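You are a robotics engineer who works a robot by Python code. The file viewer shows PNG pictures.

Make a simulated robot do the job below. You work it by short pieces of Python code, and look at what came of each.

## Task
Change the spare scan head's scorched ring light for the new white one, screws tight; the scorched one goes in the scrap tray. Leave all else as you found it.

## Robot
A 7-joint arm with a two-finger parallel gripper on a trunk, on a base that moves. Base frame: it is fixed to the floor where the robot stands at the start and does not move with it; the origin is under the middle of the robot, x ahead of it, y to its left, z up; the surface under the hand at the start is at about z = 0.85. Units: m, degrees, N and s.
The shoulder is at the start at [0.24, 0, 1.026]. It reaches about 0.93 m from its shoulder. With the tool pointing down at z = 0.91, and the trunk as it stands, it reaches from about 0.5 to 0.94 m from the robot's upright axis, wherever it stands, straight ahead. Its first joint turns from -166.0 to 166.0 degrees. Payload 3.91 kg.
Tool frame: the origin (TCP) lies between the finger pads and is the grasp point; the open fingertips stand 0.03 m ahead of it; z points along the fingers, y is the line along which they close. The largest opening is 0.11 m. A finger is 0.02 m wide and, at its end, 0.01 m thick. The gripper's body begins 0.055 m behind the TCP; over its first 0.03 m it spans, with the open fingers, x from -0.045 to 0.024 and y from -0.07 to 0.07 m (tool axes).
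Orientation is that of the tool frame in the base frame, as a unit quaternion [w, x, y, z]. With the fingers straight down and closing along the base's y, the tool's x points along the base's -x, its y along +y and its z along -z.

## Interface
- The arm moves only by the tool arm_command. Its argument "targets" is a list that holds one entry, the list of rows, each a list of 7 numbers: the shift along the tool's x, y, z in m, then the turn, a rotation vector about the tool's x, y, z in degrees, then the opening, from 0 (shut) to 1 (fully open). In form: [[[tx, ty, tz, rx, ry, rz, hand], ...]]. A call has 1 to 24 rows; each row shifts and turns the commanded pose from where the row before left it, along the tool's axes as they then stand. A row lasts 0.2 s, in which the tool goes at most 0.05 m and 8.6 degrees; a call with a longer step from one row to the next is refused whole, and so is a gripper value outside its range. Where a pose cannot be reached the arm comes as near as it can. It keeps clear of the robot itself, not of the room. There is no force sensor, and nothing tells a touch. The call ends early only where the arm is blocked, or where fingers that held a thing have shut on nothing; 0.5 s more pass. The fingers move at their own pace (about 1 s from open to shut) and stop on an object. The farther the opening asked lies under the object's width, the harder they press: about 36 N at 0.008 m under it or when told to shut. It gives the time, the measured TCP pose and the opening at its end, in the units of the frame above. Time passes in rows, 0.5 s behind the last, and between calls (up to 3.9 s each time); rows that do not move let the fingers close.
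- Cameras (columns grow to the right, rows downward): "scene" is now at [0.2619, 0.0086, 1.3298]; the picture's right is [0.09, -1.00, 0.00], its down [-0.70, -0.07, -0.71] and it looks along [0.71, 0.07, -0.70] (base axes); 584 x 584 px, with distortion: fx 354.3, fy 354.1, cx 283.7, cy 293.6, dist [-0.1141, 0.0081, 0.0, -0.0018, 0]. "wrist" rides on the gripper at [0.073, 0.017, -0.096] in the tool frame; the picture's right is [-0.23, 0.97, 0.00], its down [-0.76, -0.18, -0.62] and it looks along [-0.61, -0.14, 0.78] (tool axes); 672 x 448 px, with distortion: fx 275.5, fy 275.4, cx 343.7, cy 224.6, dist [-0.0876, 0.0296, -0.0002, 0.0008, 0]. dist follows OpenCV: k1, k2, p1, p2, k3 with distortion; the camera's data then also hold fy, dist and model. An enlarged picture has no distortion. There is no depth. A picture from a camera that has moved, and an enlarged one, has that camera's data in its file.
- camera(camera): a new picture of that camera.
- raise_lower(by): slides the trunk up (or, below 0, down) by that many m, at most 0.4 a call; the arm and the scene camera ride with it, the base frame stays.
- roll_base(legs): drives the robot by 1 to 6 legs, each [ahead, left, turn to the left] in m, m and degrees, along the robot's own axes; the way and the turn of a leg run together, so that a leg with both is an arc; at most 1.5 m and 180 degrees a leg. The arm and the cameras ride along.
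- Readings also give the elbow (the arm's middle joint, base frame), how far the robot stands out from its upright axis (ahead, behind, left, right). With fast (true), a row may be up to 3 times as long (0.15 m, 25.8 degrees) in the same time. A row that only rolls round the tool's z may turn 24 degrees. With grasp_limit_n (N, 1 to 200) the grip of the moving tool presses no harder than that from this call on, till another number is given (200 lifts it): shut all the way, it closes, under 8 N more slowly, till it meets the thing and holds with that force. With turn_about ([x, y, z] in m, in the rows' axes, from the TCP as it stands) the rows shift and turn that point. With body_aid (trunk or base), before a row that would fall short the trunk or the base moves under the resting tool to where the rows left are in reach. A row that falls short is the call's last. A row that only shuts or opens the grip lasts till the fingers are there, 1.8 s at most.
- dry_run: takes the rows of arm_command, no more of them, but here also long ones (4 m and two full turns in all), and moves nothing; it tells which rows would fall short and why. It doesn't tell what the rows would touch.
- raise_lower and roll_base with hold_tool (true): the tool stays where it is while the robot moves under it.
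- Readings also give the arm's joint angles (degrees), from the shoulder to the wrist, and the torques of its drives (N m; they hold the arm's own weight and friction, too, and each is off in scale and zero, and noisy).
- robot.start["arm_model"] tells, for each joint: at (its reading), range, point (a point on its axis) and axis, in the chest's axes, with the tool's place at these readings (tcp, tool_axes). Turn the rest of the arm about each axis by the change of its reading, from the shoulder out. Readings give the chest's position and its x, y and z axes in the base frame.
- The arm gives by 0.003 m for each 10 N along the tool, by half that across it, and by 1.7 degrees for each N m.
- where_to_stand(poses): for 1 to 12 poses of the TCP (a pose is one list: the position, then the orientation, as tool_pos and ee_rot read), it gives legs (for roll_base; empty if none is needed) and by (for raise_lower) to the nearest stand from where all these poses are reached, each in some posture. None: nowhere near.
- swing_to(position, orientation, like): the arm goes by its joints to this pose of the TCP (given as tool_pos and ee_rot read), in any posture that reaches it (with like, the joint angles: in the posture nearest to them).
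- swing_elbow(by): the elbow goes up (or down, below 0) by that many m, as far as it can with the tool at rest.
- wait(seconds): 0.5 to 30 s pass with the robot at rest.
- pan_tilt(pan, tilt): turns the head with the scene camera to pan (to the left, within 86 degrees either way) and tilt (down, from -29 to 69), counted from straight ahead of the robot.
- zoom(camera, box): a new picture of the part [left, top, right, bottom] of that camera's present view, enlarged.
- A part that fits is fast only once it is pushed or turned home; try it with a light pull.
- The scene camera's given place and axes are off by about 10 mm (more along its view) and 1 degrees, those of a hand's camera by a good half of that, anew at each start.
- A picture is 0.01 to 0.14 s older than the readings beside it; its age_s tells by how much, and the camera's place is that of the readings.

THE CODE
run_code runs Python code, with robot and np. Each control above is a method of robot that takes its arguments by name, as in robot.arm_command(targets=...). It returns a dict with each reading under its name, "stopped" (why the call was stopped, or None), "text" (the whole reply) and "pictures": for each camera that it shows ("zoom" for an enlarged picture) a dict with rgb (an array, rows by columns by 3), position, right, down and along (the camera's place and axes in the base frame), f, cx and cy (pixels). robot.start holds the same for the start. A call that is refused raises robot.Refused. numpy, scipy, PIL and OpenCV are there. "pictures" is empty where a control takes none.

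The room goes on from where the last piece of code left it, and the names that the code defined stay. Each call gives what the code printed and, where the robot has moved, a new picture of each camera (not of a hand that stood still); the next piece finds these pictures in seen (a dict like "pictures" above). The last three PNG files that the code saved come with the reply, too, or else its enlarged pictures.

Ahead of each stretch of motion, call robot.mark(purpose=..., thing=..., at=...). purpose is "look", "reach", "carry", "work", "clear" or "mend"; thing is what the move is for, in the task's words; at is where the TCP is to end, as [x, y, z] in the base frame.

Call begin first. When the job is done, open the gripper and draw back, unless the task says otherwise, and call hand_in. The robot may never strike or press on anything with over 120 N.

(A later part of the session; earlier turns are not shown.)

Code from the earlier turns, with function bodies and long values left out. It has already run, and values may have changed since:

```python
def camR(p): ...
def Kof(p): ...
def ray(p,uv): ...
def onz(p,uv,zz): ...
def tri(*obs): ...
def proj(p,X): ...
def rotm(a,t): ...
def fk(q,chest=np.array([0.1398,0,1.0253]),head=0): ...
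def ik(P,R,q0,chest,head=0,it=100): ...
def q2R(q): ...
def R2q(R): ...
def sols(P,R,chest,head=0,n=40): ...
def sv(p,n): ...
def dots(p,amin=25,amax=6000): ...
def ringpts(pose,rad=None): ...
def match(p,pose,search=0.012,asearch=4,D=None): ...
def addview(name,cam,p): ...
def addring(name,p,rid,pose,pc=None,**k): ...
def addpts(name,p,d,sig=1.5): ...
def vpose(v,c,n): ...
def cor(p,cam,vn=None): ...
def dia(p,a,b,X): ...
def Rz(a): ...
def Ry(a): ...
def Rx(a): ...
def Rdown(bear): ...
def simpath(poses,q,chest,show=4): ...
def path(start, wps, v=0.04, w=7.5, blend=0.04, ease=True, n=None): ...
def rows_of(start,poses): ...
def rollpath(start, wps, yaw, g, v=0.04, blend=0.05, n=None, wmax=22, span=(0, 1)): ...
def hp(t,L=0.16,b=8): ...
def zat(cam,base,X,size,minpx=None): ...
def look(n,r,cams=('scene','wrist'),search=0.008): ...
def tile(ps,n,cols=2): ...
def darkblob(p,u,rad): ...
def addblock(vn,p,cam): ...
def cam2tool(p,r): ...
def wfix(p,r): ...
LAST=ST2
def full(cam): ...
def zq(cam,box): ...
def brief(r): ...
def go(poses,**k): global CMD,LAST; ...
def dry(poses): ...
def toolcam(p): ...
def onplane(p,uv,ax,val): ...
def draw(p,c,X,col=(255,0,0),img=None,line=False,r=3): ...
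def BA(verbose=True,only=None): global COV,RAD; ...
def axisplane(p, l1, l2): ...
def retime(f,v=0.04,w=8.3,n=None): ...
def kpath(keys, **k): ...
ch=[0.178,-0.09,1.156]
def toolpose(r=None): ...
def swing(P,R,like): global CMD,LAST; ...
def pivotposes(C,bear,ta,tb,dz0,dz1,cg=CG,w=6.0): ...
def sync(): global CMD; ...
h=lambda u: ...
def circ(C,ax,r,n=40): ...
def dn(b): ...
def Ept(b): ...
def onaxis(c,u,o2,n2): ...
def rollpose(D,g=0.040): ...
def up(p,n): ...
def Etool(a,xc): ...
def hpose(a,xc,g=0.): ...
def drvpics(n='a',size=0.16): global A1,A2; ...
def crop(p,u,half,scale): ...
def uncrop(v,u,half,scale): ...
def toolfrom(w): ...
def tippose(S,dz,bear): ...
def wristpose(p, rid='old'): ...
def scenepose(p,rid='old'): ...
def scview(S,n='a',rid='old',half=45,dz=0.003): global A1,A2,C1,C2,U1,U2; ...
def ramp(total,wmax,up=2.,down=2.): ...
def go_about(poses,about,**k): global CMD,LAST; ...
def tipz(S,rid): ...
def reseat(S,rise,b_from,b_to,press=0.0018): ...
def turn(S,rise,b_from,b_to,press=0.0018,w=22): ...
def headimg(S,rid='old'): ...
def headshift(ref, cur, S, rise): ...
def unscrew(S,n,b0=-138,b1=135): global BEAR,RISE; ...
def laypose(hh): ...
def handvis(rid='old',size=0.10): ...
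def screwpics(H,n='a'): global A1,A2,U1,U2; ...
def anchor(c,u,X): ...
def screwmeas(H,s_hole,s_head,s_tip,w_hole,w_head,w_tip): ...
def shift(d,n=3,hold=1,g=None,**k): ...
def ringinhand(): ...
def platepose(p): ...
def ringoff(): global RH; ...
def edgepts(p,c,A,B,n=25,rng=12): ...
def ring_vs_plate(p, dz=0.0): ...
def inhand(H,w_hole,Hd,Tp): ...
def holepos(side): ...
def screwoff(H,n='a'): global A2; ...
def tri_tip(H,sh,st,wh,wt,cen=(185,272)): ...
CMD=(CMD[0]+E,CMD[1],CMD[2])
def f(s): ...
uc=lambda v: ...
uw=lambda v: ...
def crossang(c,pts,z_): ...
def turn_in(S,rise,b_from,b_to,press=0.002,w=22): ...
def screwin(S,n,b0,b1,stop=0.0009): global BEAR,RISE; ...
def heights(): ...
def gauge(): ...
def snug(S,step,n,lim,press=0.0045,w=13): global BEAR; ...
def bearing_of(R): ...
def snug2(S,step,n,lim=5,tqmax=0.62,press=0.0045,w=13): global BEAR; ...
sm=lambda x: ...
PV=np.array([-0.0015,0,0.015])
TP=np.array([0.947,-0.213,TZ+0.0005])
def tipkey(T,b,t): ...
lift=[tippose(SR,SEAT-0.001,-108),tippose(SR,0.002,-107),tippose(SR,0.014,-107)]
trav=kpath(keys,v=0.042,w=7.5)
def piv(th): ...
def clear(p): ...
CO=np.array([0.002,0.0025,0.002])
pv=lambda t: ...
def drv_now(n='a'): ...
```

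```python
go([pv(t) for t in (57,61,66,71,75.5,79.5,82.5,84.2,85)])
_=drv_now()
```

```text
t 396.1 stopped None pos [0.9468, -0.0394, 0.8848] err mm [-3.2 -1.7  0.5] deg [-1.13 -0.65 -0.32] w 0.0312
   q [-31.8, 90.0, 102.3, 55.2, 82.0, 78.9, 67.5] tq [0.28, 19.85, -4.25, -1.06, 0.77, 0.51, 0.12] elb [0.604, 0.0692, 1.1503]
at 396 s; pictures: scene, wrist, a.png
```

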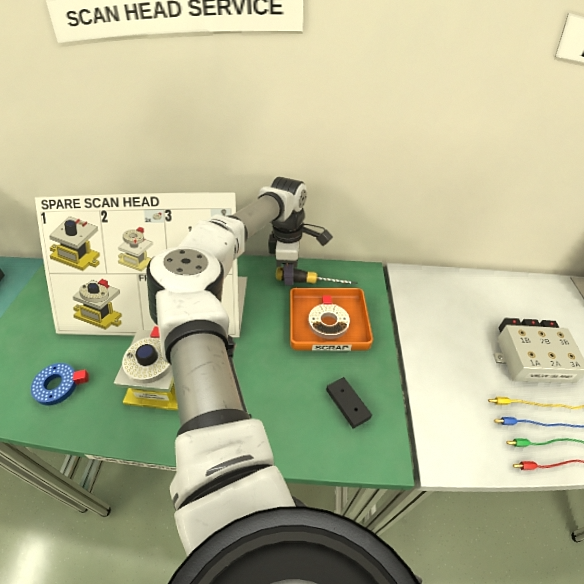

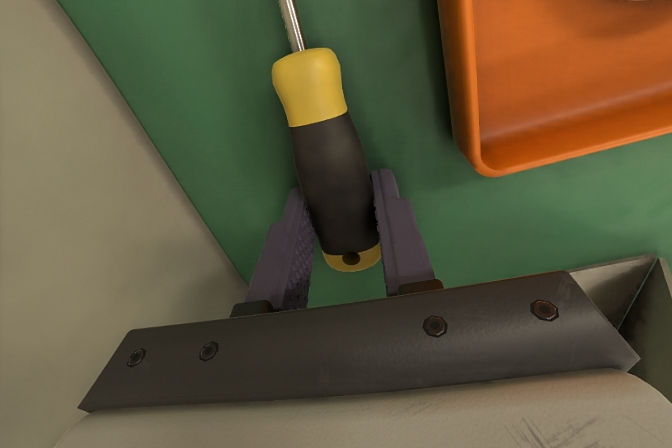

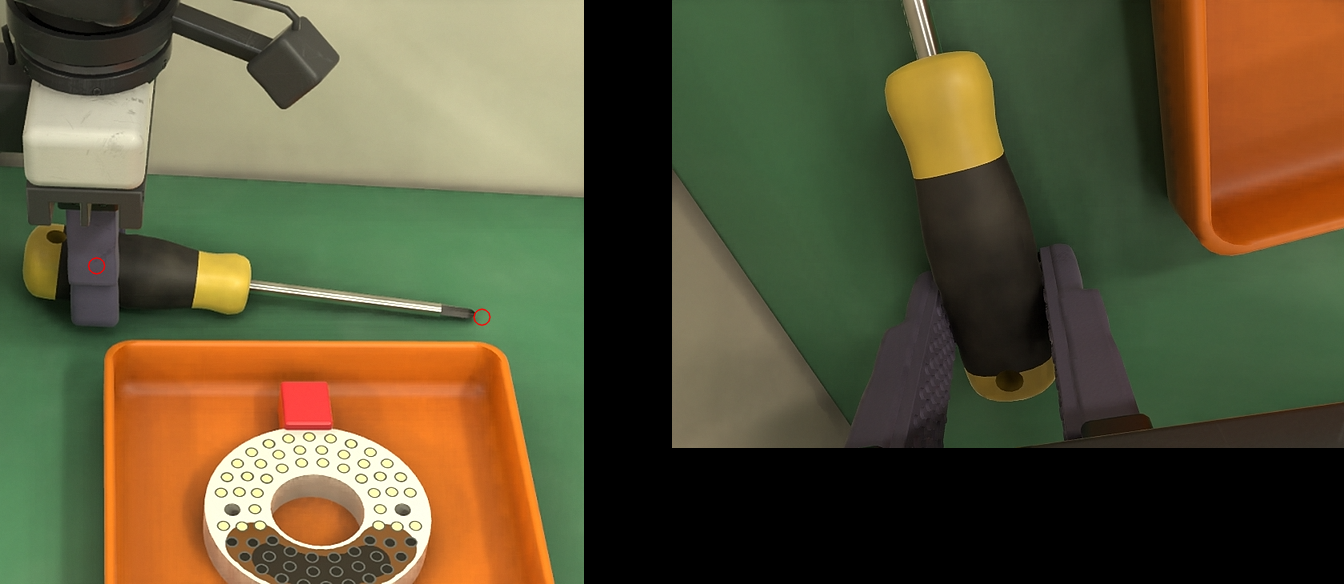

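```python
P,R,_=CMD
Pd=P+[0,0,-0.0016]
go([(Pd,R,0.)])
robot.mark(purpose='clear',thing='screwdriver',at=[0.74,-0.10,1.12])
go([(Pd,R,0.046)])
_=drv_now()
```

```text
t 396.4 stopped None pos [0.9468, -0.0394, 0.8847] err mm [-3.2 -1.7  2. ] deg [-1.22 -0.57 -0.  ] w 0.0312
   q [-31.8, 90.0, 102.3, 55.2, 82.0, 78.9, 67.5] tq [-0.67, 18.33, -2.65, -0.06, 0.7, 0.75, 0.05] elb [0.604, 0.0692, 1.1503]
t 397.4 stopped None pos [0.9472, -0.0406, 0.881] err mm [-2.8 -2.9 -1.7] deg [ 0.   0.  -0.4] w 0.0458
   q [-30.9, 89.9, 103.0, 54.4, 82.5, 79.4, 67.6] tq [-0.32, 23.63, -6.08, -1.02, 0.12, -0.13, -0.01] elb [0.6067, 0.0656, 1.1457]
at 397 s; pictures: scene, wrist, a.png
```

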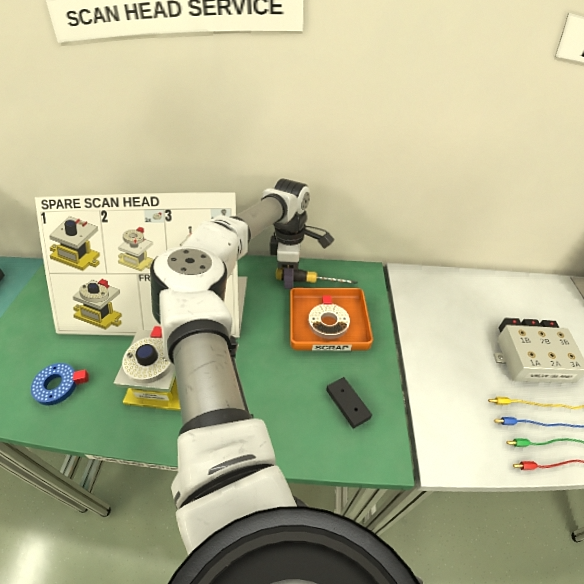

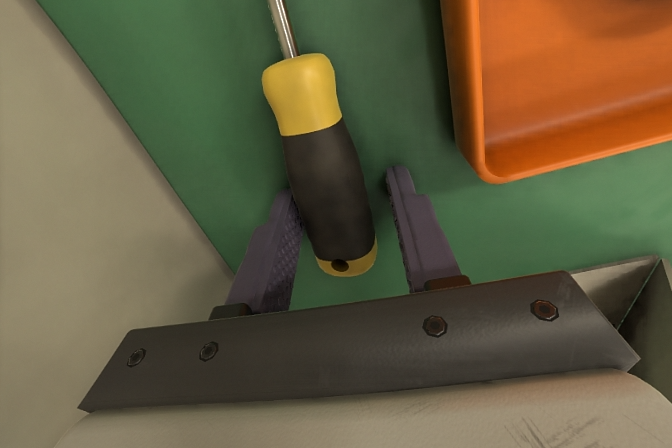

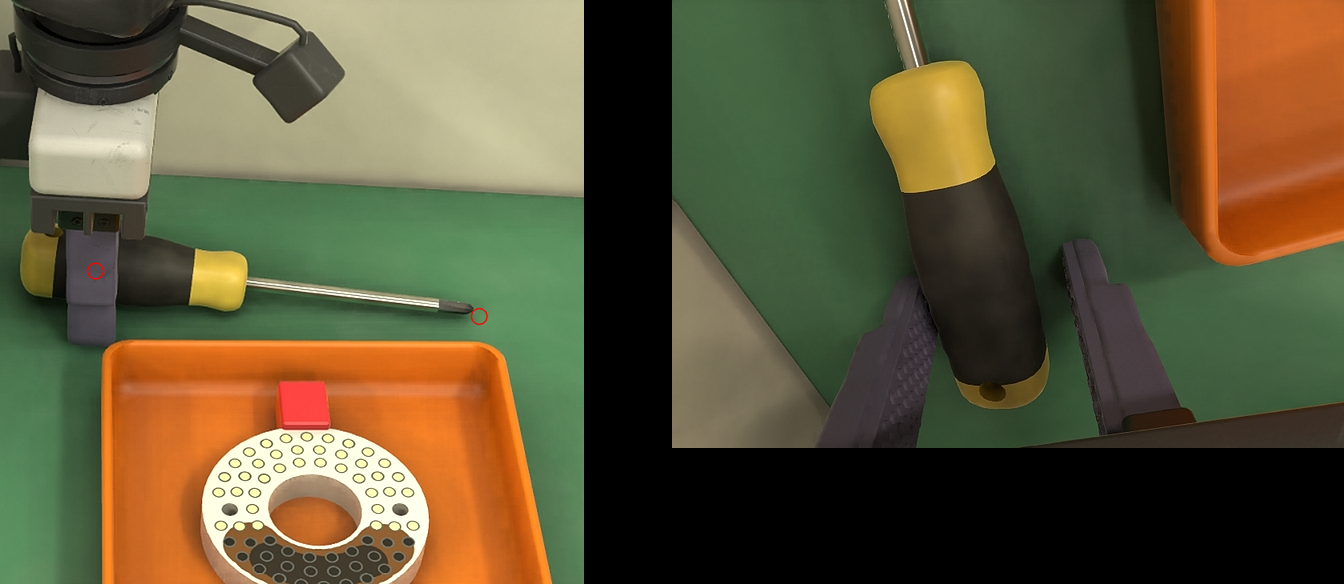

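```python
P,R,_=CMD
END=np.array([0.62,-0.04,1.13])
robot.mark(purpose='clear',thing='screwdriver',at=[float(x) for x in END])
up=[(P+[0.002,0,0.004],R,0.056),(P+[0.003,0,0.016],R,0.06),(P+[0.003,-0.001,0.04],R,0.06)]
back=path(up[-1],[(np.array([0.945,-0.06,1.0]),R,0.07),(np.array([0.80,-0.08,1.09]),R,0.11),(END,R,0.11)],v=0.042,blend=0.05,ease=False)
back=back[:-1]+[((back[-2][0]+2*END)/3,R,0.11),(END,R,0.11)]
for p in back: print(p[0].round(3),clear(p)[1:])
go(up+back)
A=zq('scene',[100,308,197,405]);B=zq('scene',[255,230,405,380]);C=zat('wrist',full('wrist'),np.array([0.627,0.187,0.948]),0.16)
tile([A['rgb'],B['rgb'],C['rgb']],'a',3)
print(ring_vs_plate(A));heights()
```

```text
[ 0.949 -0.049  0.961] [0.052 0.124]
[ 0.938 -0.058  0.995] [0.061 0.144]
[ 0.912 -0.065  1.021] [0.068 0.161]
[ 0.878 -0.069  1.042] [0.072 0.18 ]
[ 0.844 -0.074  1.063] [0.077 0.205]
[ 0.809 -0.076  1.082] [0.083 0.232]
[ 0.773 -0.073  1.095] [0.098 0.256]
[ 0.735 -0.066  1.104] [0.121 0.28 ]
[ 0.697 -0.057  1.113] [0.15  0.306]
[ 0.658 -0.049  1.121] [0.182 0.336]
[ 0.633 -0.043  1.127] [0.205 0.356]
[ 0.62 -0.04  1.13] [0.217 0.367]
t 400.8 stopped None pos [0.6148, -0.0404, 1.1278] err mm [-5.2 -0.4 -2.2] deg [ 0.08 -0.24 -0.65] w 0.1099
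   q [-78.4, 110.2, 68.2, 127.2, 60.9, 93.9, 36.8] tq [0.72, 12.24, -6.22, -3.86, -0.02, -0.03, 0.06] elb [0.3787, 0.2315, 1.2923]
dots 58 ring from near edge, left edge (mm), yaw [ 50.68 -49.18   0.25] edge yaw 0.05
[ 50.6782 -49.1848   0.2529]
left [[-0.18, -0.1, 0.72], [0.07, -0.13, 0.97]]
right [[-0.02, -0.26, 0.9], [0.06, -0.28, 0.88]]
at 401 s; pictures: scene, wrist
```

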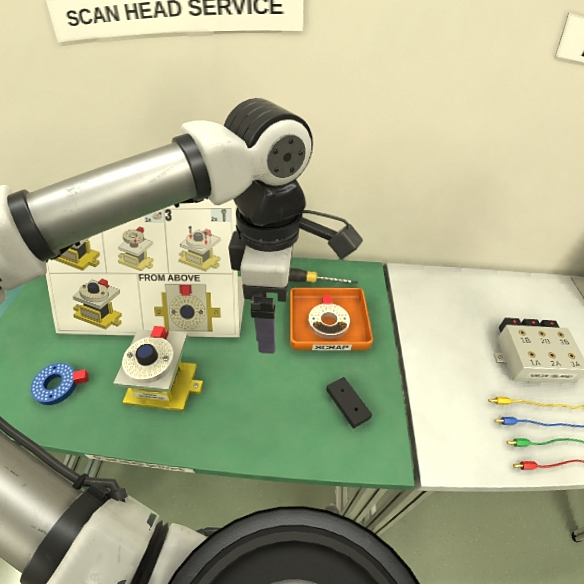

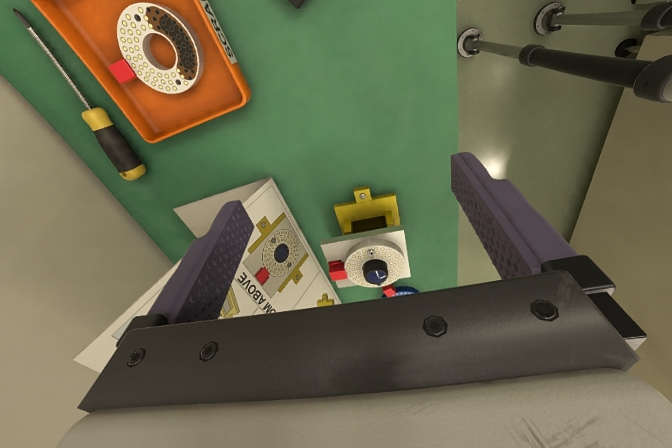

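```python
tile([A['rgb'],B['rgb'],C['rgb']],'final',3)
from PIL import Image
Image.fromarray(robot.start['pictures']['scene']['rgb']).save('start_scene.png')
W=zq('wrist',[0,0,300,200])
tile([draw(W,cor(W,'wrist'),[np.array([0.953,0.004,0.867]),np.array([0.950,-0.201,0.857])],r=10)],'drv',1)
```

```text
at 401 s; pictures: start_scene.png, drv.png
```

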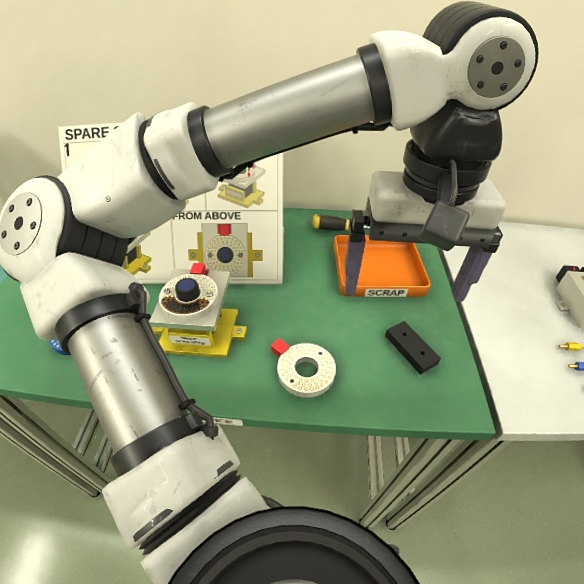

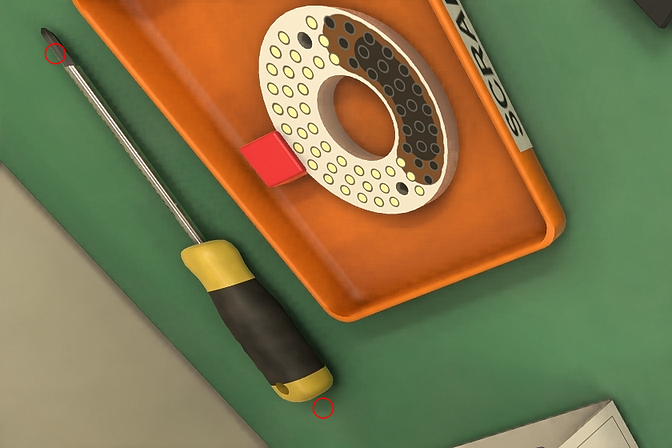

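```python
A=zq('scene',[100,308,197,405]);C=zat('wrist',full('wrist'),np.array([0.627,0.187,0.948]),0.13)
tile([A['rgb'],C['rgb']],'head_final',2)
```

```text
at 401 s; pictures: head_final.png
```

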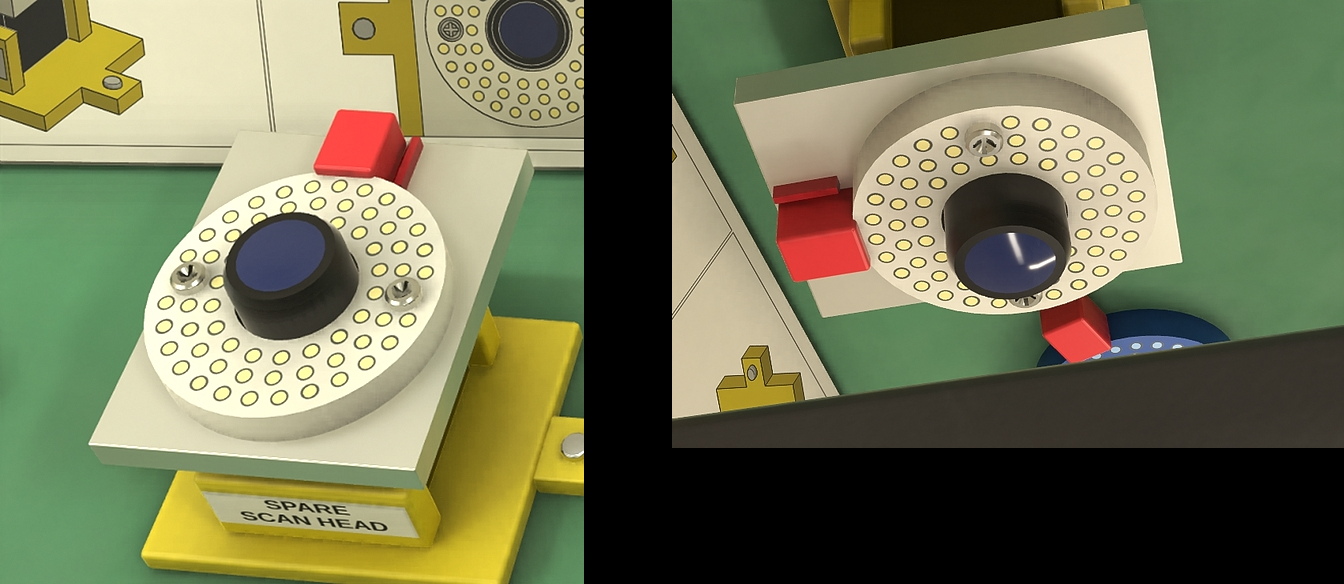

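Request:
hand_in()

```text
Handed in.
```

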